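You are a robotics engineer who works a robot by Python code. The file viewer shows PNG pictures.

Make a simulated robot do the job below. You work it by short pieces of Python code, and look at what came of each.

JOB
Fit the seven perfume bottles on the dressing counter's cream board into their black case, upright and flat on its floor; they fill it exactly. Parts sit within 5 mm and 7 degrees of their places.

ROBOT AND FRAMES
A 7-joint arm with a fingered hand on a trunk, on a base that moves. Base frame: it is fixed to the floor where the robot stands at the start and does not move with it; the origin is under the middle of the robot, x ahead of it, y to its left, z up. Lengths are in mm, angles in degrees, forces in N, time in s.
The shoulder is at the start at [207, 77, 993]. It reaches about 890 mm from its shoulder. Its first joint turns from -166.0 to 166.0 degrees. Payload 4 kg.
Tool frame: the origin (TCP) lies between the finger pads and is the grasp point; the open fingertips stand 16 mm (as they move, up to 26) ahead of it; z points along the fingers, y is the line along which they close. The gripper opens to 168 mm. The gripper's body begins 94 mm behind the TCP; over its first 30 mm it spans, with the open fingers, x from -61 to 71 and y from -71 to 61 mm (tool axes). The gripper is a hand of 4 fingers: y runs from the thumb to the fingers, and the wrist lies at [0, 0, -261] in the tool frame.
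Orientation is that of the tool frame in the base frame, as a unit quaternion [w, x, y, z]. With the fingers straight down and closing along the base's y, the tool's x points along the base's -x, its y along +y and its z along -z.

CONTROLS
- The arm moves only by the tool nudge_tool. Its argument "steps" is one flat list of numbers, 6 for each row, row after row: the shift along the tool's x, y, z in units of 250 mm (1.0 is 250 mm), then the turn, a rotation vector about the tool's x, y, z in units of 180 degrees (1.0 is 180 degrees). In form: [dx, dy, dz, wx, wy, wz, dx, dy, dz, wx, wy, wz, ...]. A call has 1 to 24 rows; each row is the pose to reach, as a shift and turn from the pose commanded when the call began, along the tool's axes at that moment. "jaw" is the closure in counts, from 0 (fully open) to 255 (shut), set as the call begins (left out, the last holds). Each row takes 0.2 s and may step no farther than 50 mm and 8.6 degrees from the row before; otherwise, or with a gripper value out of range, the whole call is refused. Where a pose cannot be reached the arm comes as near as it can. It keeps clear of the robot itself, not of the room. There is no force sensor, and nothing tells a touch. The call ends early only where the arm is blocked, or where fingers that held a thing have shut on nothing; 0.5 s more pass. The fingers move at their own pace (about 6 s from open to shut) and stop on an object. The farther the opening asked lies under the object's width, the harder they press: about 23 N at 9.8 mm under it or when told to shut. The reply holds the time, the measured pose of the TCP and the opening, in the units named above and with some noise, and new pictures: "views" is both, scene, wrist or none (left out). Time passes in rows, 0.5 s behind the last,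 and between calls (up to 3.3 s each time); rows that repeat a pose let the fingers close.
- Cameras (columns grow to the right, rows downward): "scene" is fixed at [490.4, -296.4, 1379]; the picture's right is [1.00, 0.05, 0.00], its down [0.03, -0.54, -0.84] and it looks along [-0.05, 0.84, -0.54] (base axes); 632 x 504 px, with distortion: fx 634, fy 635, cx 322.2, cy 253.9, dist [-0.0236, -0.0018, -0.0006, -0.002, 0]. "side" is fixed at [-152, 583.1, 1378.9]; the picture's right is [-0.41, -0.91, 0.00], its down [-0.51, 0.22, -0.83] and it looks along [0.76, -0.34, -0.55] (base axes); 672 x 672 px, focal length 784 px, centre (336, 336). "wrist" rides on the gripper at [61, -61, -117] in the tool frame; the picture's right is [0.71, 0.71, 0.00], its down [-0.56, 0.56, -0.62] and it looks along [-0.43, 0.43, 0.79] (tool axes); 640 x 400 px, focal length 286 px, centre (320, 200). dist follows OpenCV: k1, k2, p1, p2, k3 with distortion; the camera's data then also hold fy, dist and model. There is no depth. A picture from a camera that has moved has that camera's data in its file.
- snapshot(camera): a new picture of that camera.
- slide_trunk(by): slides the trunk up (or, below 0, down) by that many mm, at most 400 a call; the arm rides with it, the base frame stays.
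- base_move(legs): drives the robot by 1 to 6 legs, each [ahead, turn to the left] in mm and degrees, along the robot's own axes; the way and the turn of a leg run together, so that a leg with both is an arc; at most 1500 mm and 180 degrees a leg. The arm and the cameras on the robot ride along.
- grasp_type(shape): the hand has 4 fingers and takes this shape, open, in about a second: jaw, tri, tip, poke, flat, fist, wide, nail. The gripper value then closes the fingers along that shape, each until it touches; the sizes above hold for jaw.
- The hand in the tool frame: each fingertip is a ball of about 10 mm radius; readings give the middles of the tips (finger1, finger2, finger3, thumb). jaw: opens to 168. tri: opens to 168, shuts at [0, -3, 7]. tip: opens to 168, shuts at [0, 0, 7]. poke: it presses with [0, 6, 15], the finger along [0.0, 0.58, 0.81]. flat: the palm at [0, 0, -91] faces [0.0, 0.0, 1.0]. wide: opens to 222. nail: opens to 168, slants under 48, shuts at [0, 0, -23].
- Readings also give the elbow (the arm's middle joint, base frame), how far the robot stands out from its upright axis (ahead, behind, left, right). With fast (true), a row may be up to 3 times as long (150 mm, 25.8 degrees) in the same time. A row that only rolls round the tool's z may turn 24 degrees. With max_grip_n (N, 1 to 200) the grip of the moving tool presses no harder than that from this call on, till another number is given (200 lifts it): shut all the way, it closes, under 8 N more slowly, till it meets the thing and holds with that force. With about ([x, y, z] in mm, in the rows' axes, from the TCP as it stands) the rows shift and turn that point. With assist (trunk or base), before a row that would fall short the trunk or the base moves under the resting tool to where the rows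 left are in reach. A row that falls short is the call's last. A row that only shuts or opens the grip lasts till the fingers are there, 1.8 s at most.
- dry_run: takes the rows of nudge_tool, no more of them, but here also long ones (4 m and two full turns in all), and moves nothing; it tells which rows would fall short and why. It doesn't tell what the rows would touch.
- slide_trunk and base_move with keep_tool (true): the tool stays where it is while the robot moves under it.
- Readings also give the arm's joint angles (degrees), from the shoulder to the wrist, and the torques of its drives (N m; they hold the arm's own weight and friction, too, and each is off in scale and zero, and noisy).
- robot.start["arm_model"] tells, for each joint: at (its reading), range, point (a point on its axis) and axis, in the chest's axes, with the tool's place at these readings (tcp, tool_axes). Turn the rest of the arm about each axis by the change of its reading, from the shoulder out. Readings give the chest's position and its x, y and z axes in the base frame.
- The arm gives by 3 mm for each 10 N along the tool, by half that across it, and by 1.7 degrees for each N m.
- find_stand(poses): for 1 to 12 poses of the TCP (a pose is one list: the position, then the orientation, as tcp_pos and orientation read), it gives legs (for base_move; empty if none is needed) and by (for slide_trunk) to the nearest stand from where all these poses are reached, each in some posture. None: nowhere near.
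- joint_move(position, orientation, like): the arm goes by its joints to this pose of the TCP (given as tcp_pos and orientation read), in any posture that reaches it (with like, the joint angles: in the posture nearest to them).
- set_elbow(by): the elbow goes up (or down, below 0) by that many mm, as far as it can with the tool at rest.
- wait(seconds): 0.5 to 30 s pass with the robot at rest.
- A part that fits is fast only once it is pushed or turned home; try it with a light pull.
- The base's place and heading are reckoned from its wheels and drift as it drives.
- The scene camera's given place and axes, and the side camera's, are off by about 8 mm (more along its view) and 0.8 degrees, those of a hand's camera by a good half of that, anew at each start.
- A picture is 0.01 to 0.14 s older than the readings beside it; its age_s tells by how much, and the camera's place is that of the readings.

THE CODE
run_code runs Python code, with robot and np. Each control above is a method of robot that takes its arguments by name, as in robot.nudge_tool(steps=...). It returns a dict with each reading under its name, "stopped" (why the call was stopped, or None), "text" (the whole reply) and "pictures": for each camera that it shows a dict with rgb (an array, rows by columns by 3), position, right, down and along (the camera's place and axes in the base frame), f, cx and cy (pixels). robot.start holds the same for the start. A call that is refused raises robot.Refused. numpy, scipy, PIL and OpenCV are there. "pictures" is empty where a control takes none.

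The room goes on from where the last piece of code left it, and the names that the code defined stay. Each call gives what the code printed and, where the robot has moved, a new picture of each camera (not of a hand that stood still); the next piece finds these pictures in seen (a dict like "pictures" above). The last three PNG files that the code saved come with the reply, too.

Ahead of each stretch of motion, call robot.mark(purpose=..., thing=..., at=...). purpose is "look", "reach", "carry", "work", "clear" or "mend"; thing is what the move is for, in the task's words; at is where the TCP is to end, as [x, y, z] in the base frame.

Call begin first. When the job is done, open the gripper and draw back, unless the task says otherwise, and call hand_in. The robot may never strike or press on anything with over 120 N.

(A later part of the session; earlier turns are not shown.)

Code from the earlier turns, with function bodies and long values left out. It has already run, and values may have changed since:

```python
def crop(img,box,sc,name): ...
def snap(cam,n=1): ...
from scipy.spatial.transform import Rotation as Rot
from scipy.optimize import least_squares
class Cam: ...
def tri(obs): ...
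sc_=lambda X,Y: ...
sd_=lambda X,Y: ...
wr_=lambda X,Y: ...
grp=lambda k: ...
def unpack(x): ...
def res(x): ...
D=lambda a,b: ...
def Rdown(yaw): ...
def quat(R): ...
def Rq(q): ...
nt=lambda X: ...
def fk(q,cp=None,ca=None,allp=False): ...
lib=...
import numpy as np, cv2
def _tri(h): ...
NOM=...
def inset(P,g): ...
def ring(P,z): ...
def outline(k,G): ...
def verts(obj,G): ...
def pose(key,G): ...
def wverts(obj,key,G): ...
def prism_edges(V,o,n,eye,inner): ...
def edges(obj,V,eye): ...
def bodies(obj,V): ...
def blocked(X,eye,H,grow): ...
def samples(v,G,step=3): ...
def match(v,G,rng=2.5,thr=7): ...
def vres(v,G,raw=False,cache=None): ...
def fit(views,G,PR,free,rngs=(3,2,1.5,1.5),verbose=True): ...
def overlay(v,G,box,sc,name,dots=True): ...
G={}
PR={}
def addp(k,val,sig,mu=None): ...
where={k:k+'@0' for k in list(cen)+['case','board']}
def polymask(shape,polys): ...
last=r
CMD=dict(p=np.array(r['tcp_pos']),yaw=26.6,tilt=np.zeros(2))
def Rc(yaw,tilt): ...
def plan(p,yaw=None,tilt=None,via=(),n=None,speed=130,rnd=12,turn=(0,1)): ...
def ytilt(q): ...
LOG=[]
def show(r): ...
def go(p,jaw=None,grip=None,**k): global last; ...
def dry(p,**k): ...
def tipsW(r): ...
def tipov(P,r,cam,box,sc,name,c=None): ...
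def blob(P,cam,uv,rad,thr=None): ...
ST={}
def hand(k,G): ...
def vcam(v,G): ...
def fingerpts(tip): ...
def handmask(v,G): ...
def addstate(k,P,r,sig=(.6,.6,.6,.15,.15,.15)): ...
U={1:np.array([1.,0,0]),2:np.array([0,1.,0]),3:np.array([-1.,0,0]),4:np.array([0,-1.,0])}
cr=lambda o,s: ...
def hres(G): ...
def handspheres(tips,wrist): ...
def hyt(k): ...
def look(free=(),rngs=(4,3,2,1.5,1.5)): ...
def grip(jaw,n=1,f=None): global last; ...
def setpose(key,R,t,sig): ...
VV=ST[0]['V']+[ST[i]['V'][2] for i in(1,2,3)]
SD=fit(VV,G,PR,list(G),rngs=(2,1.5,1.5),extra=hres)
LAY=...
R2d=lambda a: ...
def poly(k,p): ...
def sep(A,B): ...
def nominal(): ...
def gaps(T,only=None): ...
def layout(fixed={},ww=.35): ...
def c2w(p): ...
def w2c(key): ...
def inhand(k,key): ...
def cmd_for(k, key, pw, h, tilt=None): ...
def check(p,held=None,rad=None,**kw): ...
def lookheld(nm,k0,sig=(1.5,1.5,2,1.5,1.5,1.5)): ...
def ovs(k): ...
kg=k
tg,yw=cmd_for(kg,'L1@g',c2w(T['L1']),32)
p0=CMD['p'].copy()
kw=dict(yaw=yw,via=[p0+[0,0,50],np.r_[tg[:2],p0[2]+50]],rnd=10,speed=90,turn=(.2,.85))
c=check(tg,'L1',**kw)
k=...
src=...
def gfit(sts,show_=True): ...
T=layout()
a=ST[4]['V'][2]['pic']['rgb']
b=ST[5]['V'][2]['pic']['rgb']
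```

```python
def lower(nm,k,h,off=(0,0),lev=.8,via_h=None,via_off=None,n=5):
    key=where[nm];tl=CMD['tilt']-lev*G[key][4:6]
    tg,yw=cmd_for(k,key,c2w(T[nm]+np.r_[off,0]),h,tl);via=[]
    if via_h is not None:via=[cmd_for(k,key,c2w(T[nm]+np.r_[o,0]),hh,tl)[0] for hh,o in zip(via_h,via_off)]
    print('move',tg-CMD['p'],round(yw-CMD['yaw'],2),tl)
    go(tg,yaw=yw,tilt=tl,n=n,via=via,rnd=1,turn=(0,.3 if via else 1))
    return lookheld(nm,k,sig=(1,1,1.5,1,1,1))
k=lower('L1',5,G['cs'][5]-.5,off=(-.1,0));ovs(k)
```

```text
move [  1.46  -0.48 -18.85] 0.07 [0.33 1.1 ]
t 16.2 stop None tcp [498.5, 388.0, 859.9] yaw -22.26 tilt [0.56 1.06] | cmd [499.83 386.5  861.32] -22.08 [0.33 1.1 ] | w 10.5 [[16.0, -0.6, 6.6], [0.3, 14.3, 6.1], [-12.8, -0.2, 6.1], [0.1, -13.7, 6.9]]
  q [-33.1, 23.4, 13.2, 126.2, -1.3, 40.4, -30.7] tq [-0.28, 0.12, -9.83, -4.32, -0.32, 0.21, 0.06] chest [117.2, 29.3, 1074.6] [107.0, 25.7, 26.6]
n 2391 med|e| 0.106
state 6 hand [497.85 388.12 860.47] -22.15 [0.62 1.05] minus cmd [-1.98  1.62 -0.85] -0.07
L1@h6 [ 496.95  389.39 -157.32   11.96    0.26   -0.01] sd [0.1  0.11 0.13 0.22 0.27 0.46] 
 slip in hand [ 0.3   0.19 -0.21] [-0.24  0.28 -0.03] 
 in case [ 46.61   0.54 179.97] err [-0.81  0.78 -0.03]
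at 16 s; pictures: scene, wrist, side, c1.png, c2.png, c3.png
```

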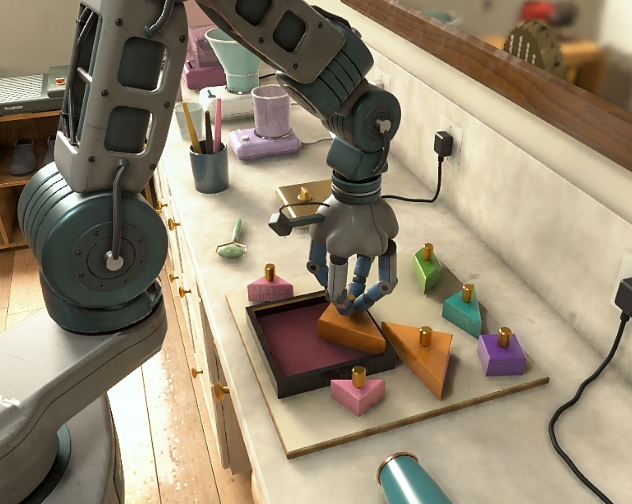

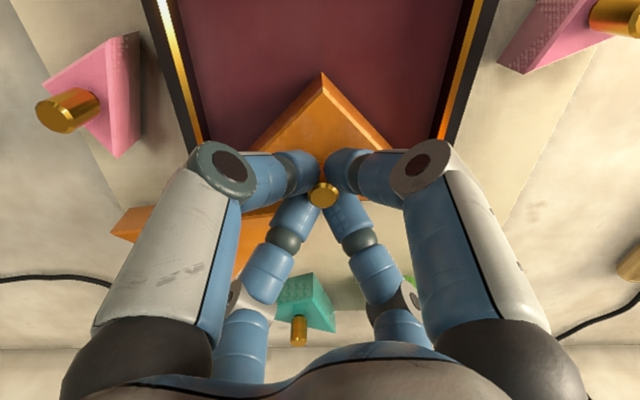

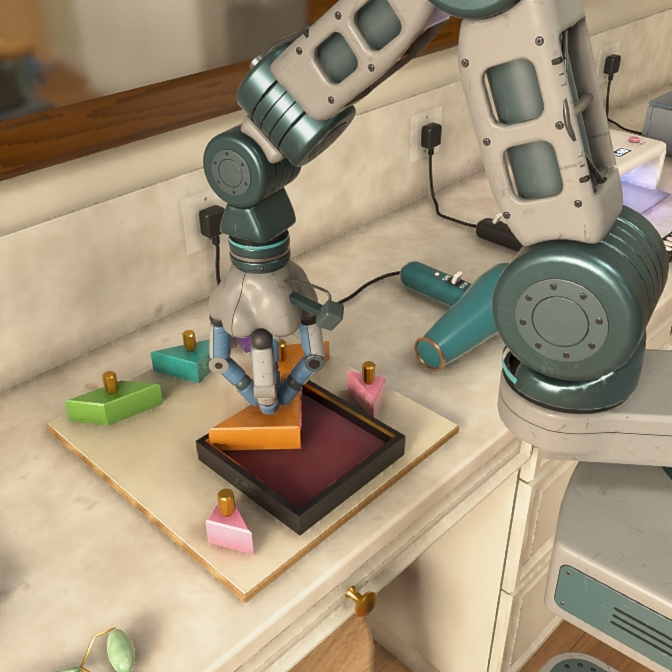

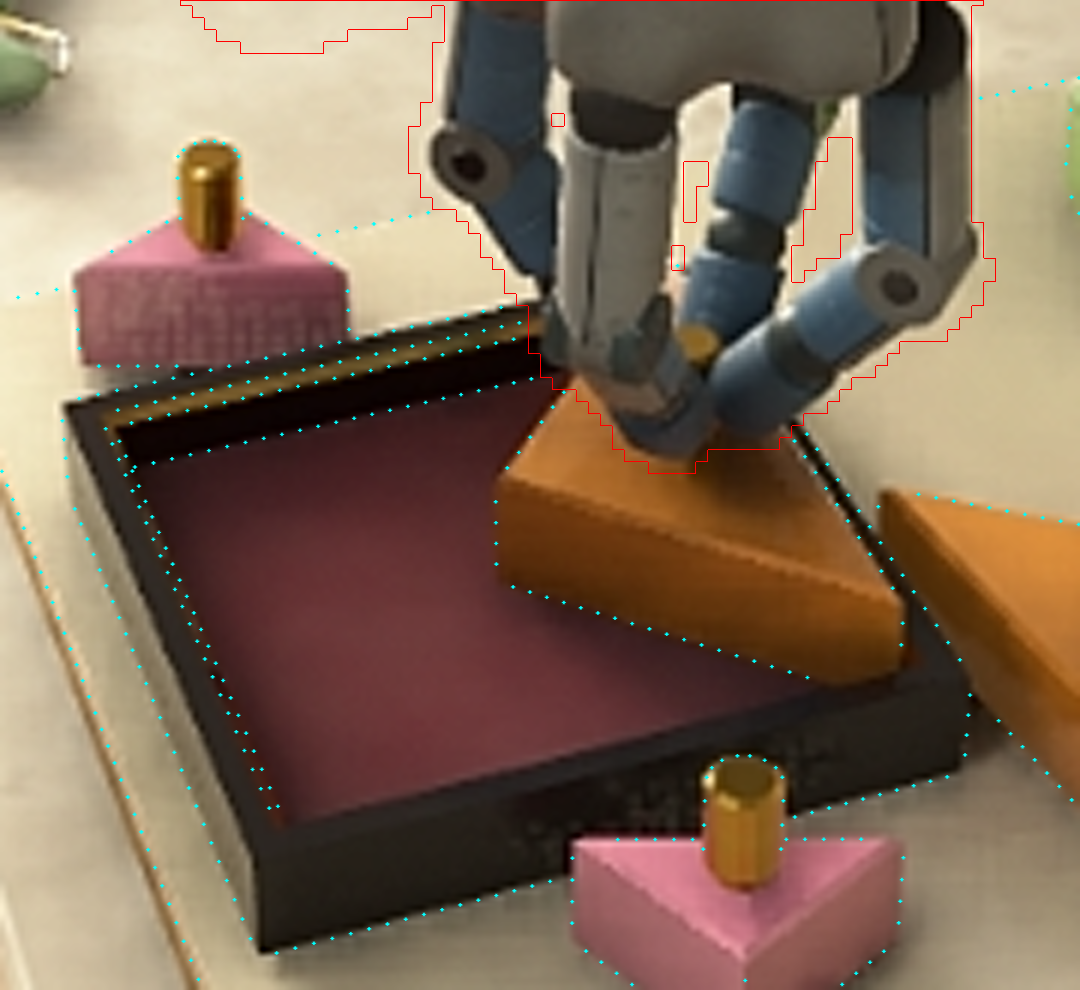

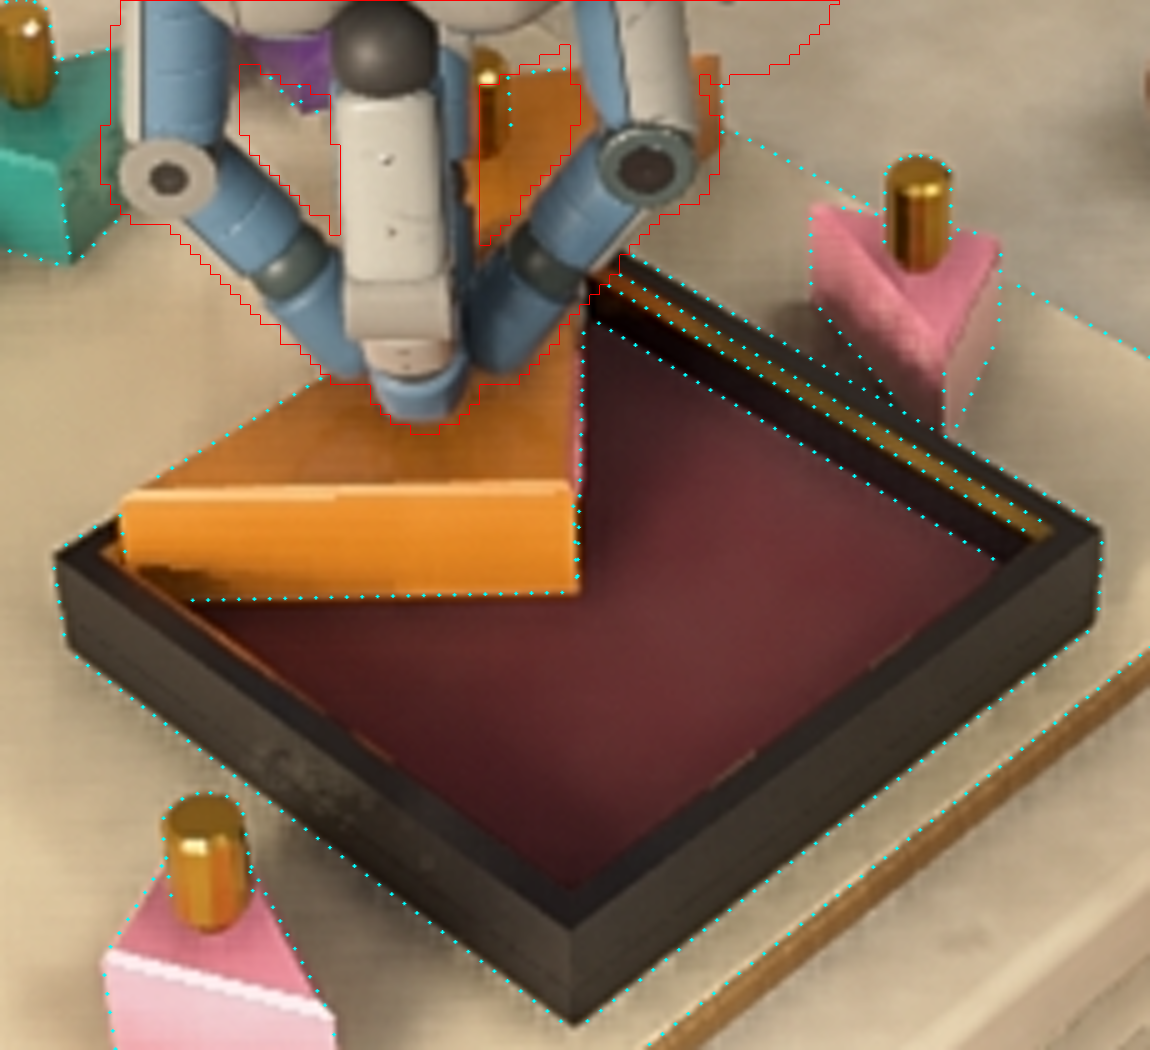

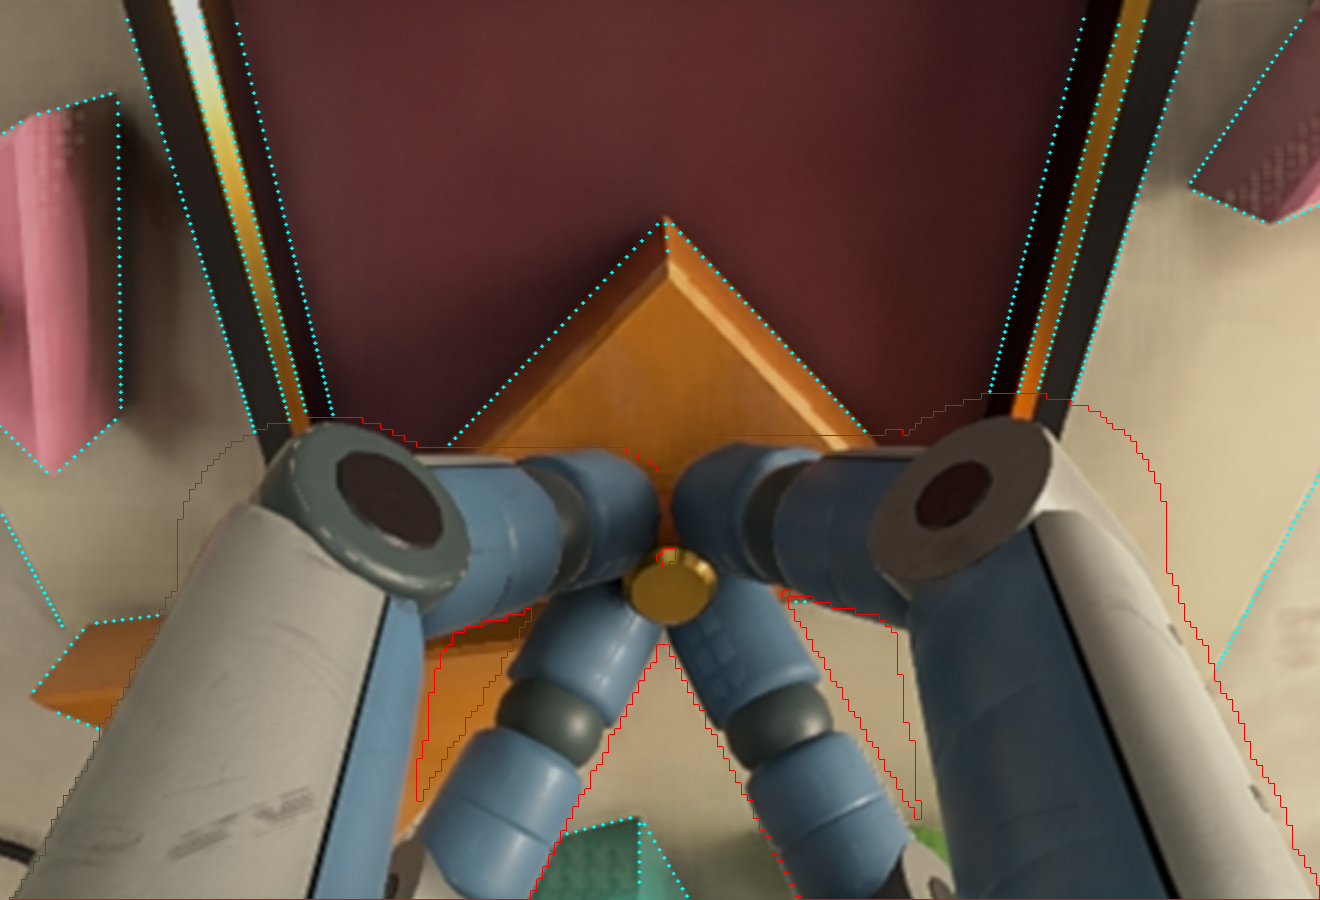

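```python
def snug(nm,k,d,dz=0,dyaw=0):
    go(CMD['p']+np.r_[R2d(G[where['case']][2])@np.array(d),dz],yaw=CMD['yaw']+dyaw,n=2)
    return lookheld(nm,k,sig=(1,1,1.5,1,1,1))
k=snug('L1',k,(1.1,-.9))
```

```text
t 17.1 stop None tcp [499.9, 388.4, 860.2] yaw -22.15 tilt [0.56 1.06] | cmd [501.19 386.09 861.32] -22.08 [0.33 1.1 ] | w 10.5 [[16.0, -0.6, 6.6], [0.3, 14.3, 6.1], [-12.8, -0.2, 6.1], [0.1, -13.7, 6.9]]
  q [-32.9, 23.4, 13.3, 126.0, -1.3, 40.6, -30.9] tq [-0.23, 0.19, -10.44, -5.22, -0.08, 0.05, 0.04] chest [117.2, 29.4, 1074.6] [107.0, 25.7, 26.6]
n 2423 med|e| 0.106
state 7 hand [499.2  387.89 860.96] -22.14 [0.58 1.06] minus cmd [-1.99  1.8  -0.36] -0.06
L1@h7 [ 498.48  388.85 -157.26   12.33   -0.03   -0.21] sd [0.1  0.1  0.12 0.22 0.26 0.45] 
 slip in hand [-0.28 -0.19  0.12] [ 0.15 -0.3  -0.05] 
 in case [ 47.81  -0.55 180.03] err [ 0.39 -0.31  0.03]
at 17 s; pictures: scene, wrist, side
```

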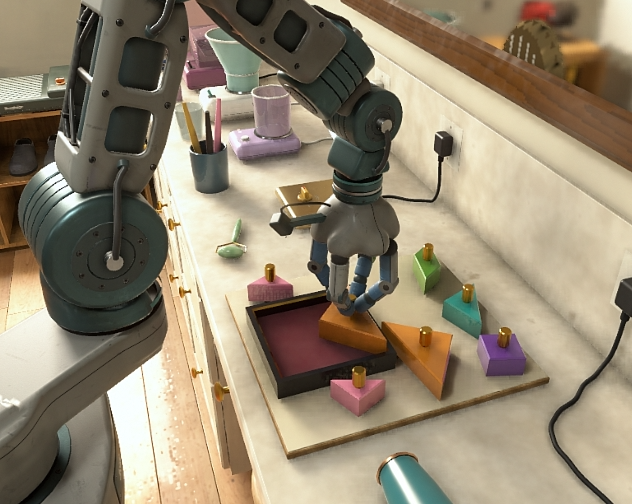

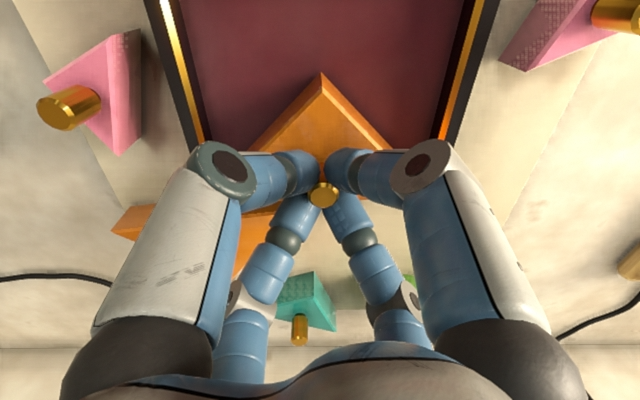

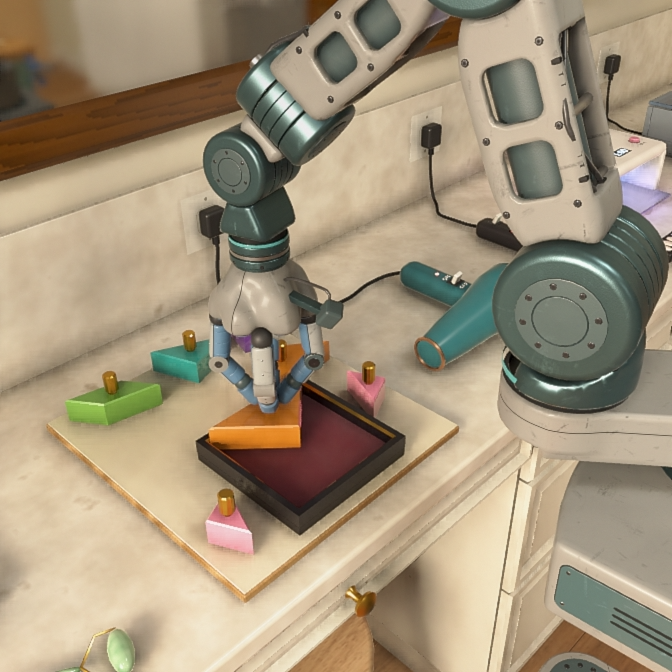

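```python
NAME={'L1':'large orange perfume bottle','L2':'second large orange perfume bottle','P':'green perfume bottle','S1':'small pink perfume bottle','Q':'purple square perfume bottle','S2':'second small pink perfume bottle','M':'teal perfume bottle'}
fl=lambda p:[round(float(x),1) for x in p]
PLACED=[]
def release(nm,jaw=215):
    robot.mark(purpose='clear',thing=NAME[nm],at=fl(CMD['p']+[0,0,35]))
    grip(jaw);addp(nm+'@c',np.r_[G[where[nm]][:3],0,0,0],[2,2,2,0,0,0]);where[nm]=nm+'@c';PLACED.append(nm)
def report():
    global T
    F={k:w2c(where[k]) for k in PLACED};print('placed',F,gaps(F))
    if len(F)<7:T=layout(F);print('plan',{k:v for k,v in T.items() if k not in F},gaps(T))
def reach(nm,yaw,off=(-.3,.9,.3),up=45,rad=22.5):
    tg=np.r_[G[where[nm]][:2],G['zb'][0]+55]-off;p0=CMD['p'].copy();z=p0[2]+up
    kw=dict(yaw=yaw,tilt=[-.2,0],via=[np.r_[p0[:2],z],np.r_[tg[:2],z-5]],rnd=10,speed=110,turn=(.15,.85))
    c=check(tg,rad=rad,**kw);tx=dry(tg,**kw)
    assert c>1 and tx.startswith('every'),tx
    robot.mark(purpose='reach',thing=NAME[nm],at=fl(tg));go(tg,**kw)
    k=look([where[p] for p in PLACED]);print('cap minus hand',G[where[nm]][:2]-hand(k,G)[1][:2]);report();return k
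release('L1')
k=reach('L2',-22);ovs(k)
```

```text
t 18.2 stop None tcp [500.0, 388.5, 860.0] yaw -22.26 tilt [0.56 1.06] | cmd [501.19 386.09 861.32] -22.08 [0.33 1.1 ] | w 27.3 [[23.0, 0.3, 7.5], [-0.7, 23.0, 6.9], [-22.0, 0.0, 5.8], [-0.2, -23.3, 7.3]]
  q [-32.9, 23.3, 13.3, 126.0, -1.3, 40.5, -30.8] tq [0.17, 0.21, -9.63, -4.73, -0.18, 0.08, 0.03] chest [117.2, 29.3, 1074.6] [107.0, 25.7, 26.6]
clear {'hand-L1': 1.2, 'hand-L2': 4.0, 'hand-case': 9.9} rows 12
t 21.7 stop None tcp [595.5, 340.6, 847.2] yaw -21.90 tilt [ 0.22 -0.04] | cmd [596.73 339.84 848.69] -22.0 [-0.2  0. ] | w 26.9 [[23.0, 0.3, 7.5], [-0.7, 23.0, 6.9], [-22.0, 0.0, 5.8], [-0.2, -23.3, 7.3]]
  q [-22.1, 22.2, 22.3, 115.4, -0.2, 41.6, -41.3] tq [0.33, 0.26, -11.6, -5.01, -0.14, 0.13, 0.01] chest [117.2, 29.3, 1074.6] [107.0, 25.7, 26.6]
n 2311 med|e| 0.142
state 8 hand [594.92 340.98 848.38] -22.03 [0.02 0.12] minus cmd [-1.81  1.14 -0.31] -0.03 e [-0.88 -0.45  0.53 -0.19  0.06 -0.06] cam-derived [596.11 342.27 848.5 ]
cap minus hand [ 1.51 -0.24]
placed {'L1': array([ 47.73,  -0.47, 179.98])} {'L1+n': 0.03, 'L1+t': 2.14, 'L1-t': 1.19}
plan {'L2': array([  0.34, -47.39,  90.  ]), 'P': array([-53.04, -18.01,  90.  ]), 'S1': array([-23.31,  -0.06,   0.  ]), 'Q': array([  0.58,  35.27, -45.  ]), 'S2': array([ 36.02,  58.95, -90.  ]), 'M': array([-47.17,  47.17, 135.  ])} {'L1+n': 0.03, 'L1+t': 2.14, 'L1-t': 1.19, 'L1|L2': 1.43, 'L1|S1': 1.83, 'L1|Q': 1.63, 'L1|S2': 1.62, 'L2+n': 1.33, 'L2-n': 2.0, 'L2-t': 0.41, 'L2|P': 1.5, 'L2|S1': 1.51, 'L2|Q': 1.65, 'P-n': 0.56, 'P-t': 1.08, 'P|S1': 1.37, 'P|Q': 2.62, 'P|M': 1.44, 'S1|Q': 1.46, 'S1|M': 2.22, 'Q+t': 1.01, 'Q|S2': 1.39, 'Q|M': 1.72, 'S2+n': 0.75, 'S2+t': 0.55, 'S2|M': 2.53, 'M+t': 0.6, 'M-n': 0.6}
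at 22 s; pictures: scene, wrist, side, c1.png, c2.png, c3.png
```

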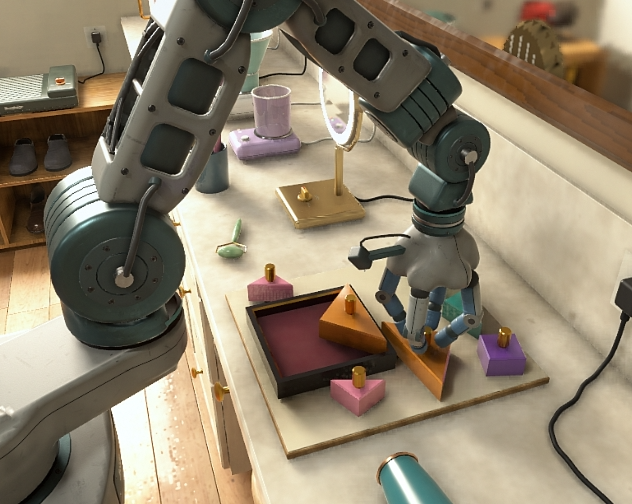

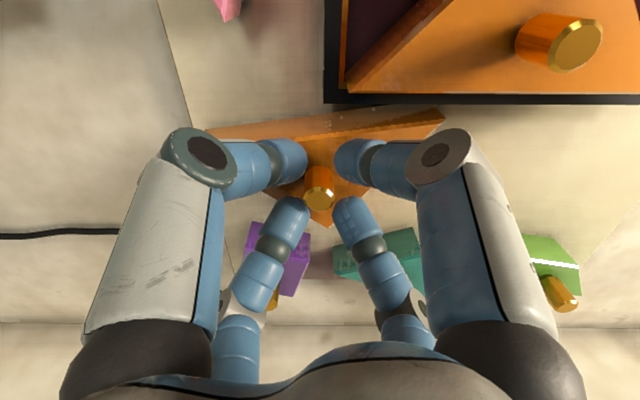

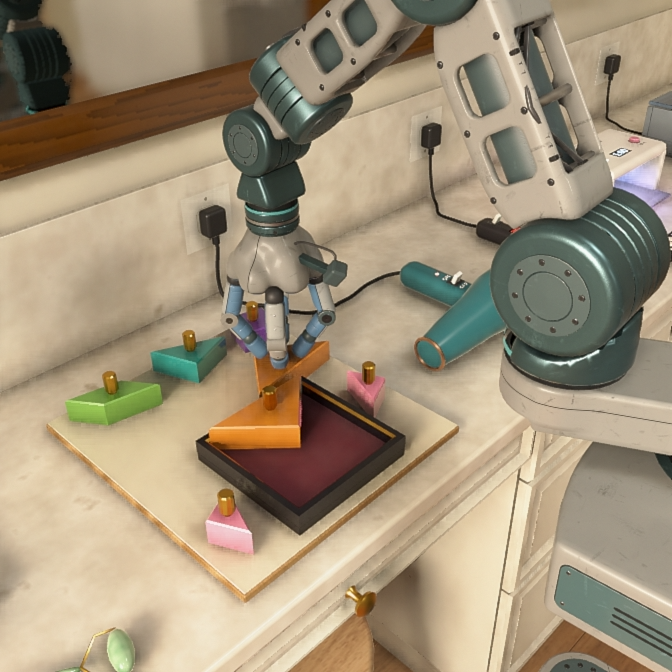

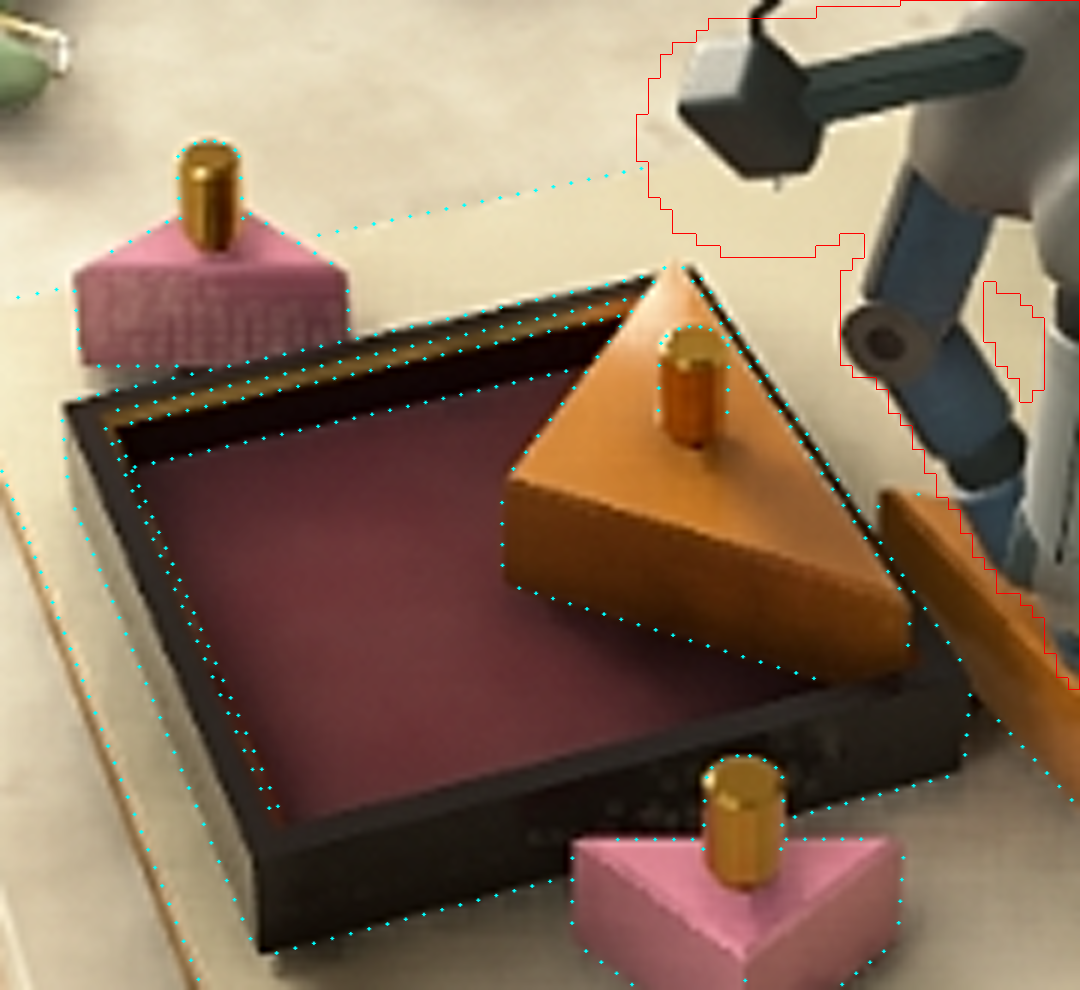

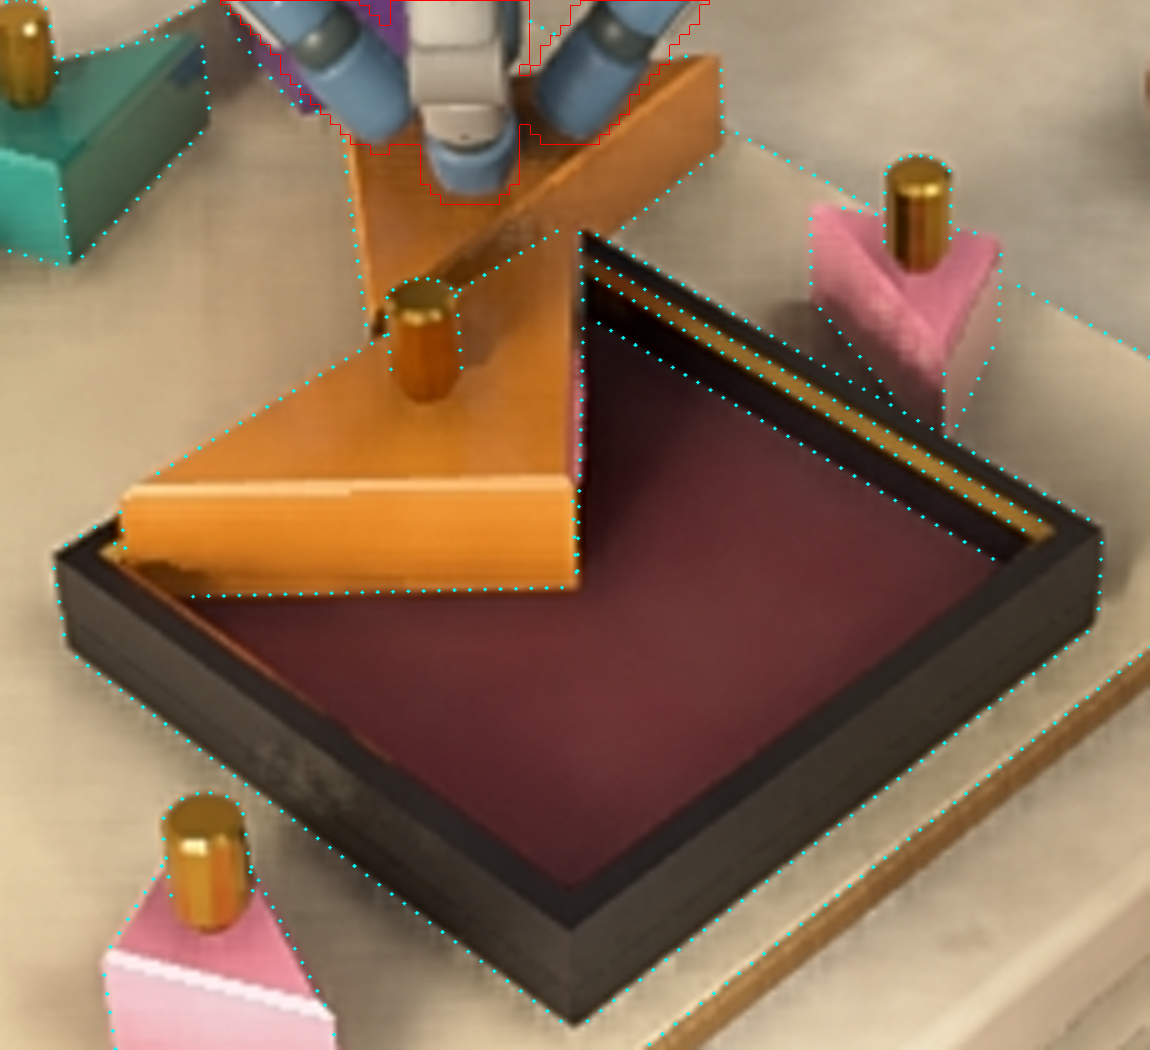

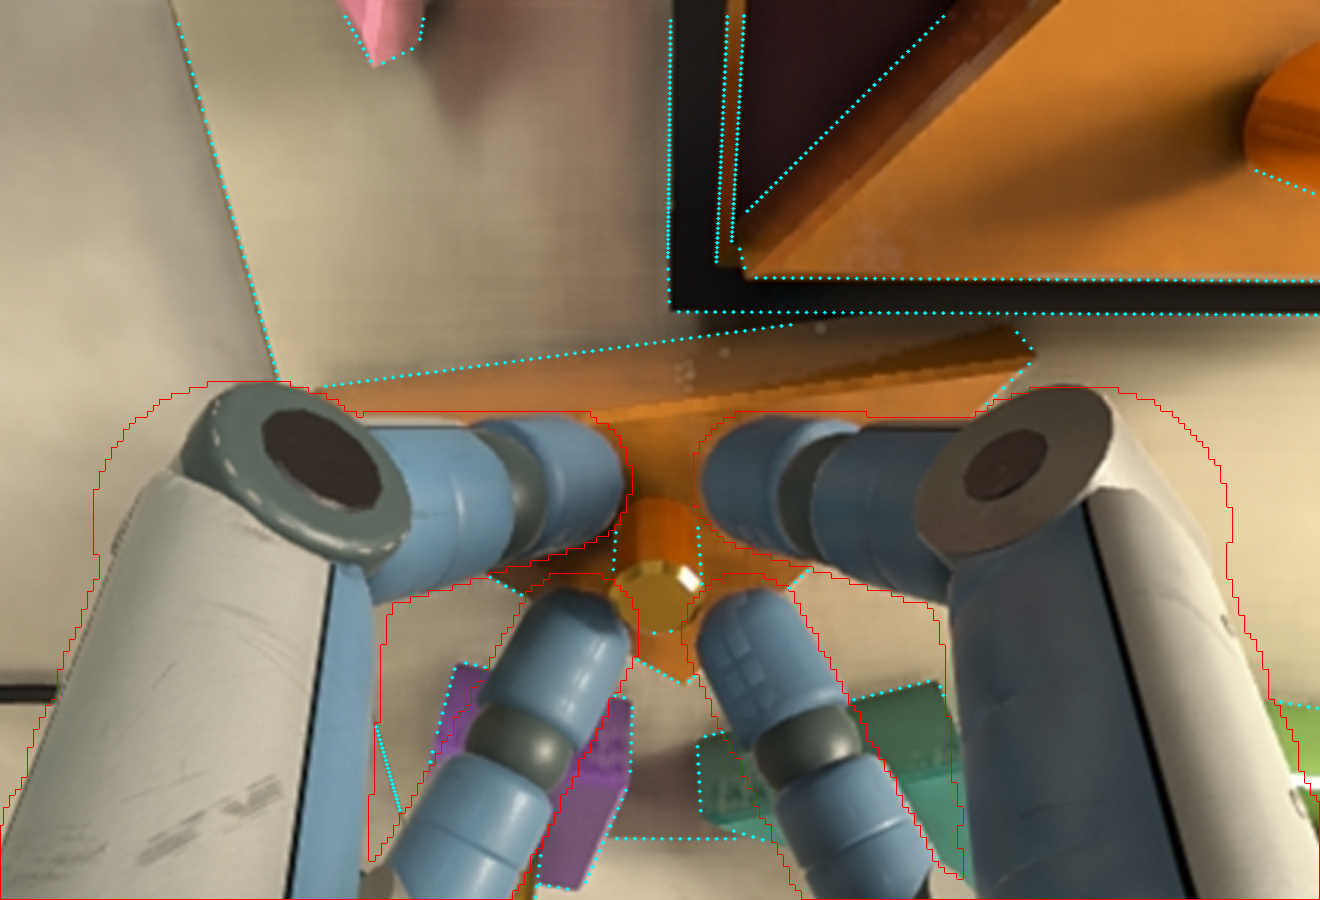

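```python
def take(nm,k):
    global last
    d=np.r_[G[where[nm]][:2]-hand(k,G)[1][:2],0]
    if np.linalg.norm(d)>.6:
        row=np.r_[Rc(CMD['yaw'],CMD['tilt']).T@d/250,0,0,0]
        last=robot.nudge_tool(steps=[float(x) for x in row]*4,jaw=255,max_grip_n=15);CMD['p']=CMD['p']+d;show(last)
    else:grip(255,f=15)
    addp(nm+'@g',G[where[nm]],[2,2,3,1,1.5,1.5]);where[nm]=nm+'@g'
    k=look([nm+'@g']);print(G[nm+'@g'],G[nm+'@g']-G[nm+'@0']);return k
def carry(nm,kg,lift,h=49,off=(0,0),turn=(.2,.85),mid=(),speed=90,run=True):
    tg,yw=cmd_for(kg,where[nm],c2w(T[nm]+np.r_[off,0]),h);p0=CMD['p'].copy()
    kw=dict(yaw=yw,via=[p0+[0,0,lift],*[np.r_[m,p0[2]+lift] for m in mid],np.r_[tg[:2],p0[2]+lift]],rnd=9,speed=speed,turn=turn)
    print(tg,yw);c=check(tg,nm,**kw);tx=dry(tg,**kw)
    assert c>2.5 and tx.startswith('every'),tx
    if run:
        robot.mark(purpose='carry',thing=NAME[nm],at=fl(tg-[0,0,h-12]));go(tg,**kw);k=lookheld(nm,kg);ovs(k);return k
kg=take('L2',k)
k=carry('L2',kg,62,off=(0,-.7),turn=(.22,.9))
```

```text
t 23.7 stop None tcp [597.5, 340.2, 848.6] yaw -21.90 tilt [ 0.22 -0.04] | cmd [598.24 339.6  848.69] -22.0 [-0.2  0. ] | w 11.9 [[14.8, 0.5, 6.9], [0.6, 15.1, 5.0], [-13.8, 0.2, 6.4], [0.5, -13.9, 5.6]]
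  q [-22.0, 22.1, 22.4, 115.2, -0.2, 41.7, -41.3] tq [-0.19, 0.19, -12.6, -5.18, -0.06, 0.06, 0.04] chest [117.2, 29.4, 1074.6] [107.0, 25.7, 26.6]
n 2283 med|e| 0.139
state 9 hand [595.98 341.22 848.52] -22.04 [-0.   0.1] minus cmd [-2.26  1.62 -0.17] -0.04 e [-0.94  0.09  0.31 -0.17  0.08 -0.07] cam-derived [596.34 342.06 847.83]
[596.41 341.36  31.37   0.61  -0.34  -0.56] [-0.02  0.62  0.62  0.61 -0.34 -0.56]
[475.25 328.36 897.08] 59.34403611534998
clear {'part-L1': 5.2, 'hand-case': 11.2, 'part-case': 6.0} rows 23
t 28.7 stop None tcp [474.0, 329.9, 895.9] yaw 59.33 tilt [ 0.06 -0.1 ] | cmd [475.25 328.36 897.08] 59.34 [-0.2  0. ] | w 11.6 [[15.1, -0.2, 5.6], [0.6, 15.1, 5.0], [-13.8, 0.2, 6.4], [0.5, -13.9, 5.6]]
  q [-19.5, 6.8, -5.4, 140.1, 0.3, 44.5, -110.3] tq [0.27, 0.25, -6.64, -5.39, -0.09, -0.03, 0.02] chest [117.2, 29.4, 1074.5] [107.0, 25.7, 26.6]
n 2186 med|e| 0.128
state 10 hand [474.1  330.03 896.55] 59.32 [ 0.13 -0.13] minus cmd [-1.14  1.67 -0.52] -0.02
L2@h10 [474.09 330.29 112.86  49.51   0.18  -0.29] sd [0.13 0.09 0.1  0.13 0.24 0.25] 
 slip in hand [ 0.39 -0.15 -0.87] [ 0.05  0.61 -0.14] 
 in case [  2.7  -45.15  90.15] err [2.36 2.23 0.15]
at 29 s; pictures: scene, wrist, side, c1.png, c2.png, c3.png
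```

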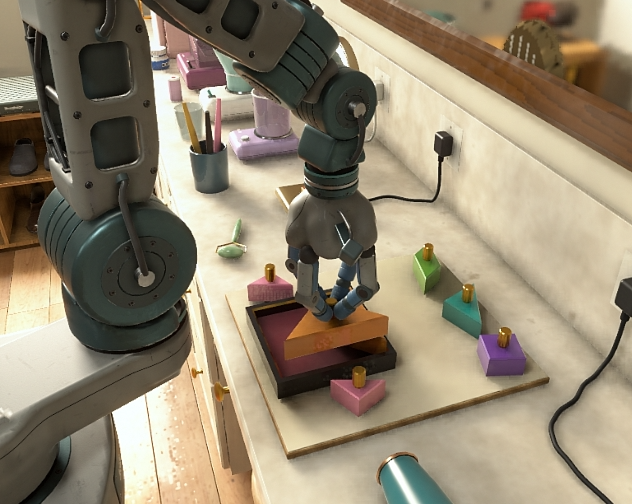

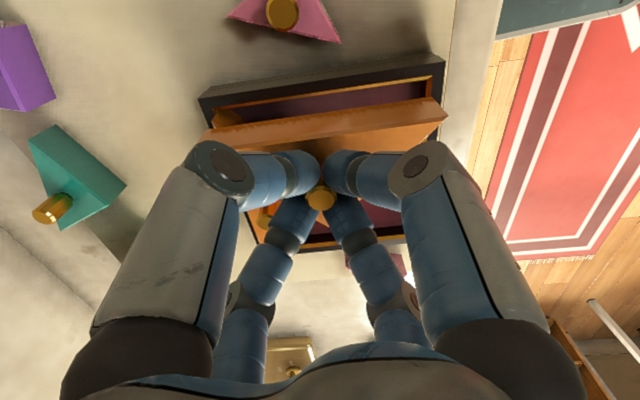

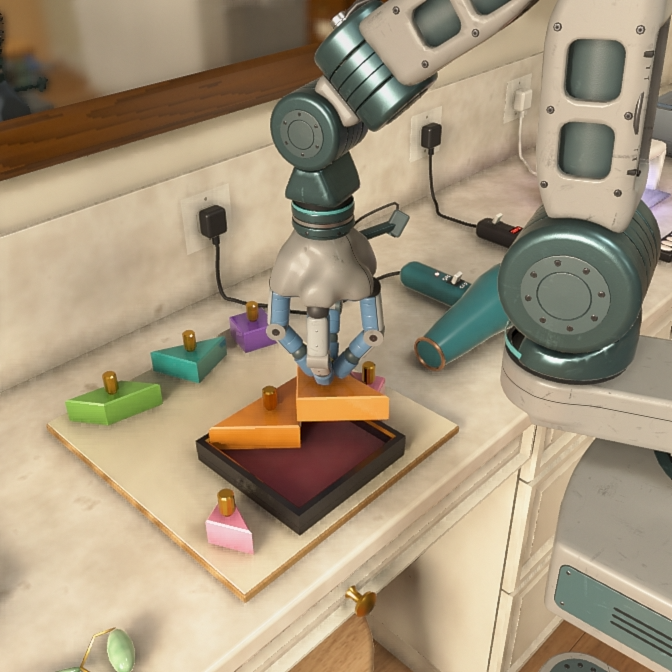

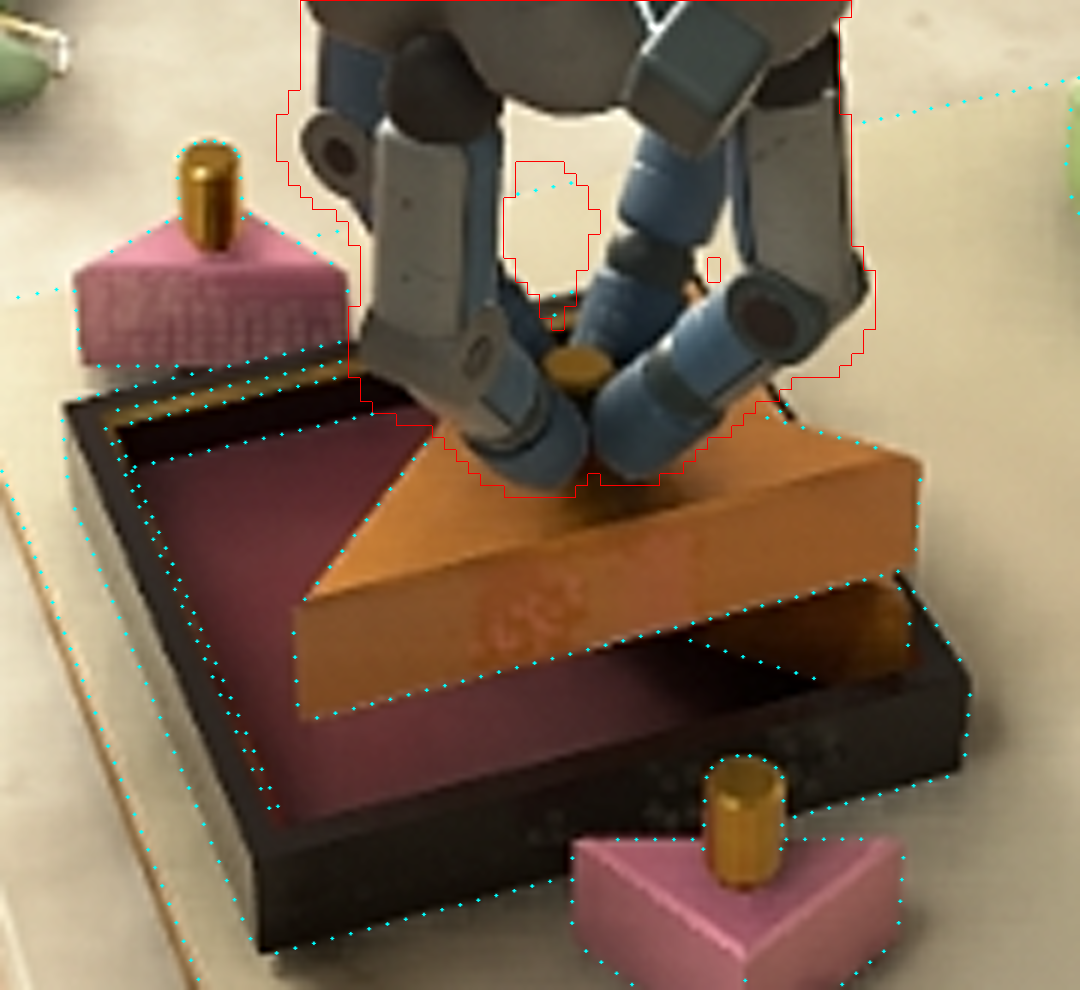

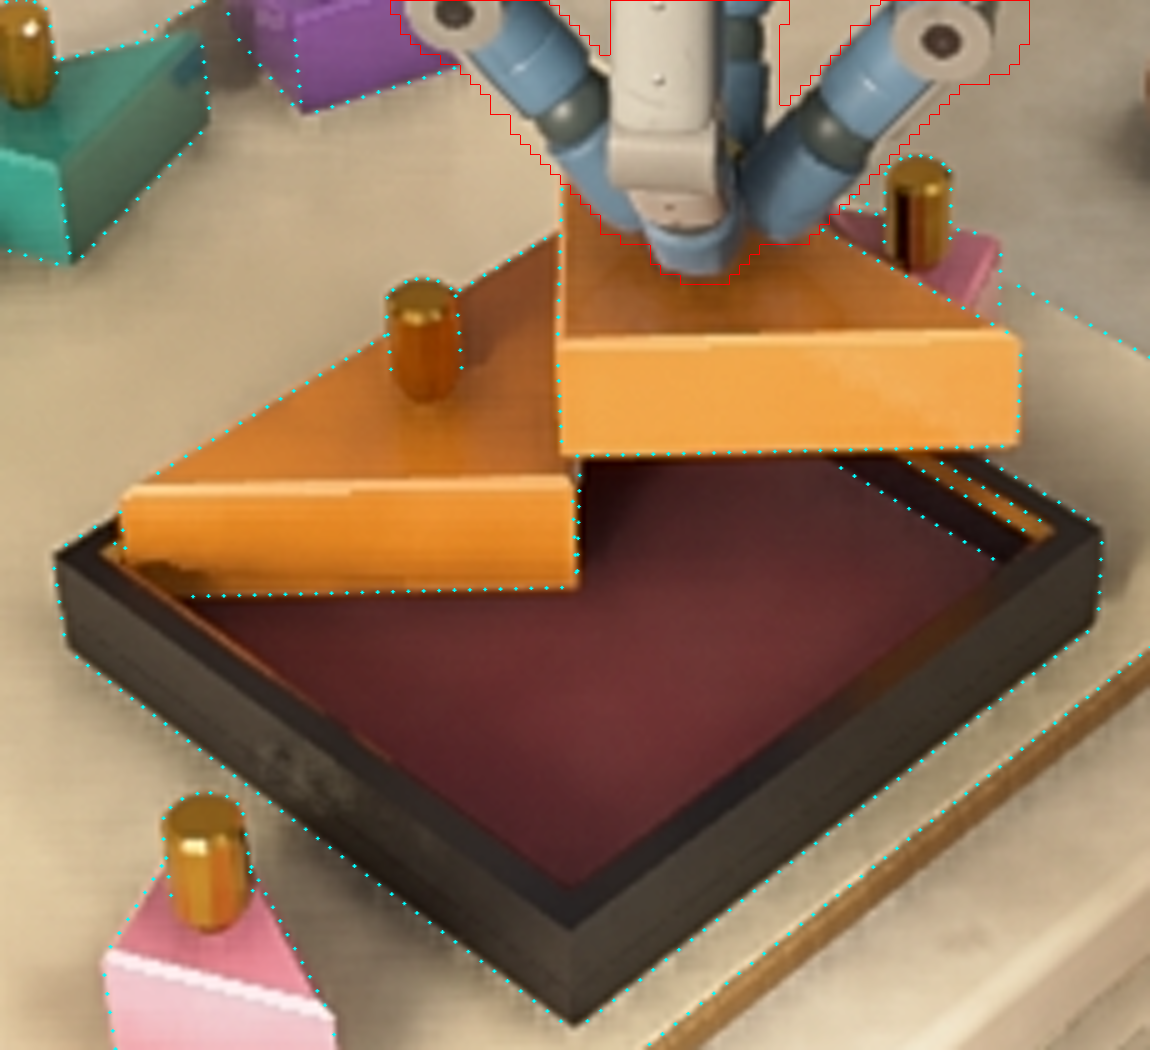

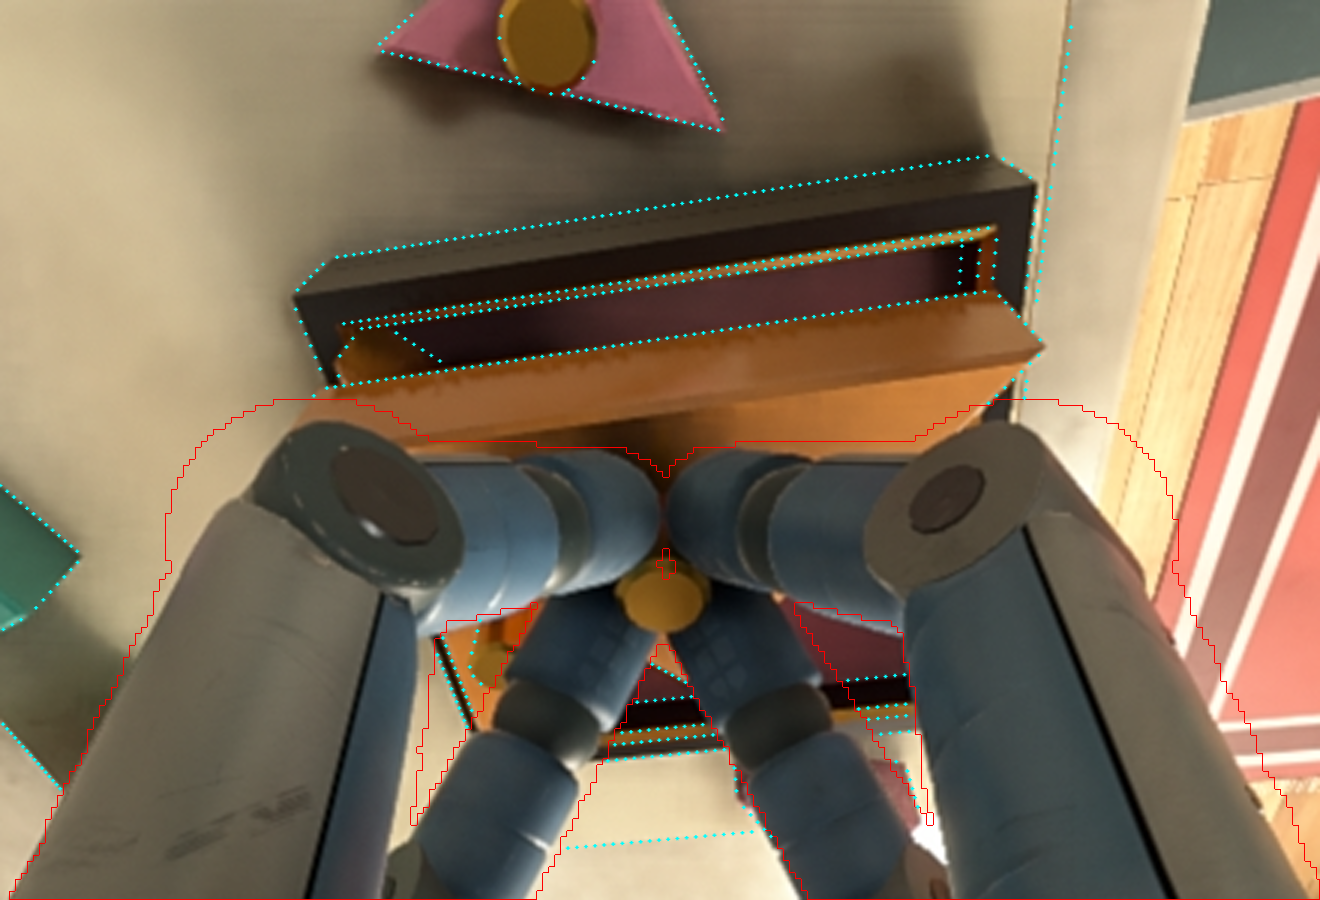

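```python
def cmd_for(k,key,pw,h,tilt=None,off=None):
    c=ST[k]['cmd'];R,t=pose(key,G);ph=hand(k,G)[1];rel=Rc(c['yaw'],c['tilt']).T@(t-ph);off=ph-c['p'] if off is None else np.array(off)
    yaw=c['yaw']+(pw[2]-G[key][2]+180)%360-180;tilt=c['tilt'] if tilt is None else tilt
    return np.r_[pw[:2],G['zb'][0]+h]-Rc(yaw,tilt)@rel-off,yaw
def descend(nm,k,path,lev=.8):
    # path: rows of (height of the bottom over the board, offset n, offset t)
    global last
    key=where[nm];tl=CMD['tilt']-(lev*G[key][4:6] if np.linalg.norm(G[key][4:6])>.5 else 0);R0=Rc(CMD['yaw'],CMD['tilt']);rows=[]
    for h,a,b in path:
        tg,yw=cmd_for(k,key,c2w(T[nm]+[a,b,0]),h,tl);rows.append(np.r_[R0.T@(tg-CMD['p'])/250,Rot.from_matrix(R0.T@Rc(yw,tl)).as_rotvec()/np.pi])
    st=[float(x) for x in np.ravel(rows)];tx=robot.dry_run(steps=st)['text'];assert tx.startswith('every'),tx
    last=robot.nudge_tool(steps=st);CMD.update(p=tg,yaw=yw,tilt=tl);show(last)
    k=lookheld(nm,k,sig=(1,1,1.5,1,1,1));F={p:w2c(where[p]) for p in PLACED+[nm]};print(gaps(F,nm));return k
GS=[4,5,8,10];gfit(GS);report();print(G[where['L2']],w2c(where['L2'])-T['L2'])
k=descend('L2',k,[(48.5,.3,.3),(46.5,-.7,-.7),(42,-.7,-.7),(36,-.5,-.3),(30,-.3,.2),(25,-.2,.3),(20,0,.2),(16,0,0),(14,0,0)])
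```

```text
n 13636 med|e| 0.106
L [140.13] [1.02]
g [0.41] [0.16]
zb [793.92] [1.96]
ps [32.6   2.57  1.2 ] [0.21 0.22 0.07]
cap [ 7.8  25.07] [0.03 0.2 ]
cs [80.7  27.94 73.24 70.74 25.32 12.  ] [0.1  0.08 0.09 0.09 0.08 0.07]
eb [0.19 0.48 0.59] [0.04 0.04 0.04]
d_wrist [-0.58 -1.95 -1.08 -0.14  0.12 -0.03] [0.14 1.2  1.55 0.05 0.06 0.07]
d_scene [ 7.16  1.42  2.74 -0.16 -0.03  0.24] [0.97 1.68 1.48 0.03 0.06 0.04]
d_side [-1.38 -0.35 -9.7   0.13 -0.75  0.41] [0.77 1.64 1.46 0.02 0.05 0.04]
case@0 [454.25 370.95  22.74   0.     0.     0.  ] [0.26 0.24 0.07 0.   0.   0.  ]
placed {'L1': array([ 47.73,  -0.48, 179.97])} {'L1+n': 0.04, 'L1+t': 2.18, 'L1-t': 1.19}
plan {'L2': array([  0.36, -47.39,  90.  ]), 'P': array([-53.02, -18.02,  90.  ]), 'S1': array([-23.27,  -0.05,   0.  ]), 'Q': array([  0.6 ,  35.28, -45.  ]), 'S2': array([ 36.03,  58.95, -90.  ]), 'M': array([-47.17,  47.17, 135.  ])} {'L1+n': 0.04, 'L1+t': 2.18, 'L1-t': 1.19, 'L1|L2': 1.42, 'L1|S1': 1.82, 'L1|Q': 1.66, 'L1|S2': 1.63, 'L2+n': 1.33, 'L2-n': 2.04, 'L2-t': 0.41, 'L2|P': 1.5, 'L2|S1': 1.51, 'L2|Q': 1.68, 'P-n': 0.56, 'P-t': 1.04, 'P|S1': 1.37, 'P|Q': 2.6, 'P|M': 1.44, 'S1|Q': 1.46, 'S1|M': 2.23, 'Q+t': 1.04, 'Q|S2': 1.4, 'Q|M': 1.74, 'S2+n': 0.76, 'S2+t': 0.56, 'S2|M': 2.51, 'M+t': 0.6, 'M-n': 0.6}
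[474.17 330.35 112.88  49.52   0.15  -0.32] [2.32 2.25 0.14]
t 30.8 stop None tcp [473.4, 326.0, 860.7] yaw 59.33 tilt [ 0.06 -0.1 ] | cmd [473.97 325.39 861.55] 59.21 [-0.2  0. ] | w 11.6 [[15.1, -0.2, 5.6], [0.6, 15.1, 5.0], [-13.8, 0.2, 6.4], [0.5, -13.9, 5.6]]
  q [-18.9, 6.4, 0.4, 142.9, 0.2, 35.9, -110.4] tq [0.28, 0.25, -7.46, -4.65, -0.09, -0.01, 0.03] chest [117.2, 29.4, 1074.5] [107.0, 25.7, 26.6]
n 1935 med|e| 0.13
state 11 hand [473.57 326.81 861.8 ] 59.33 [ 0.11 -0.14] minus cmd [-0.4   1.43  0.25] 0.12
L2@h11 [473.46 327.03 112.78  14.57   0.04  -0.1 ] sd [0.24 0.22 0.22 0.16 0.31 0.37] 
 slip in hand [0.06 0.12 0.18] [-0.15  0.24  0.1 ] 
 in case [  0.74 -47.93  90.04] err [ 0.39 -0.54  0.04]
{'L1|L2': 1.48, 'L2+n': 0.93, 'L2-n': 2.44, 'L2-t': -0.17}
at 31 s; pictures: scene, wrist, side
```

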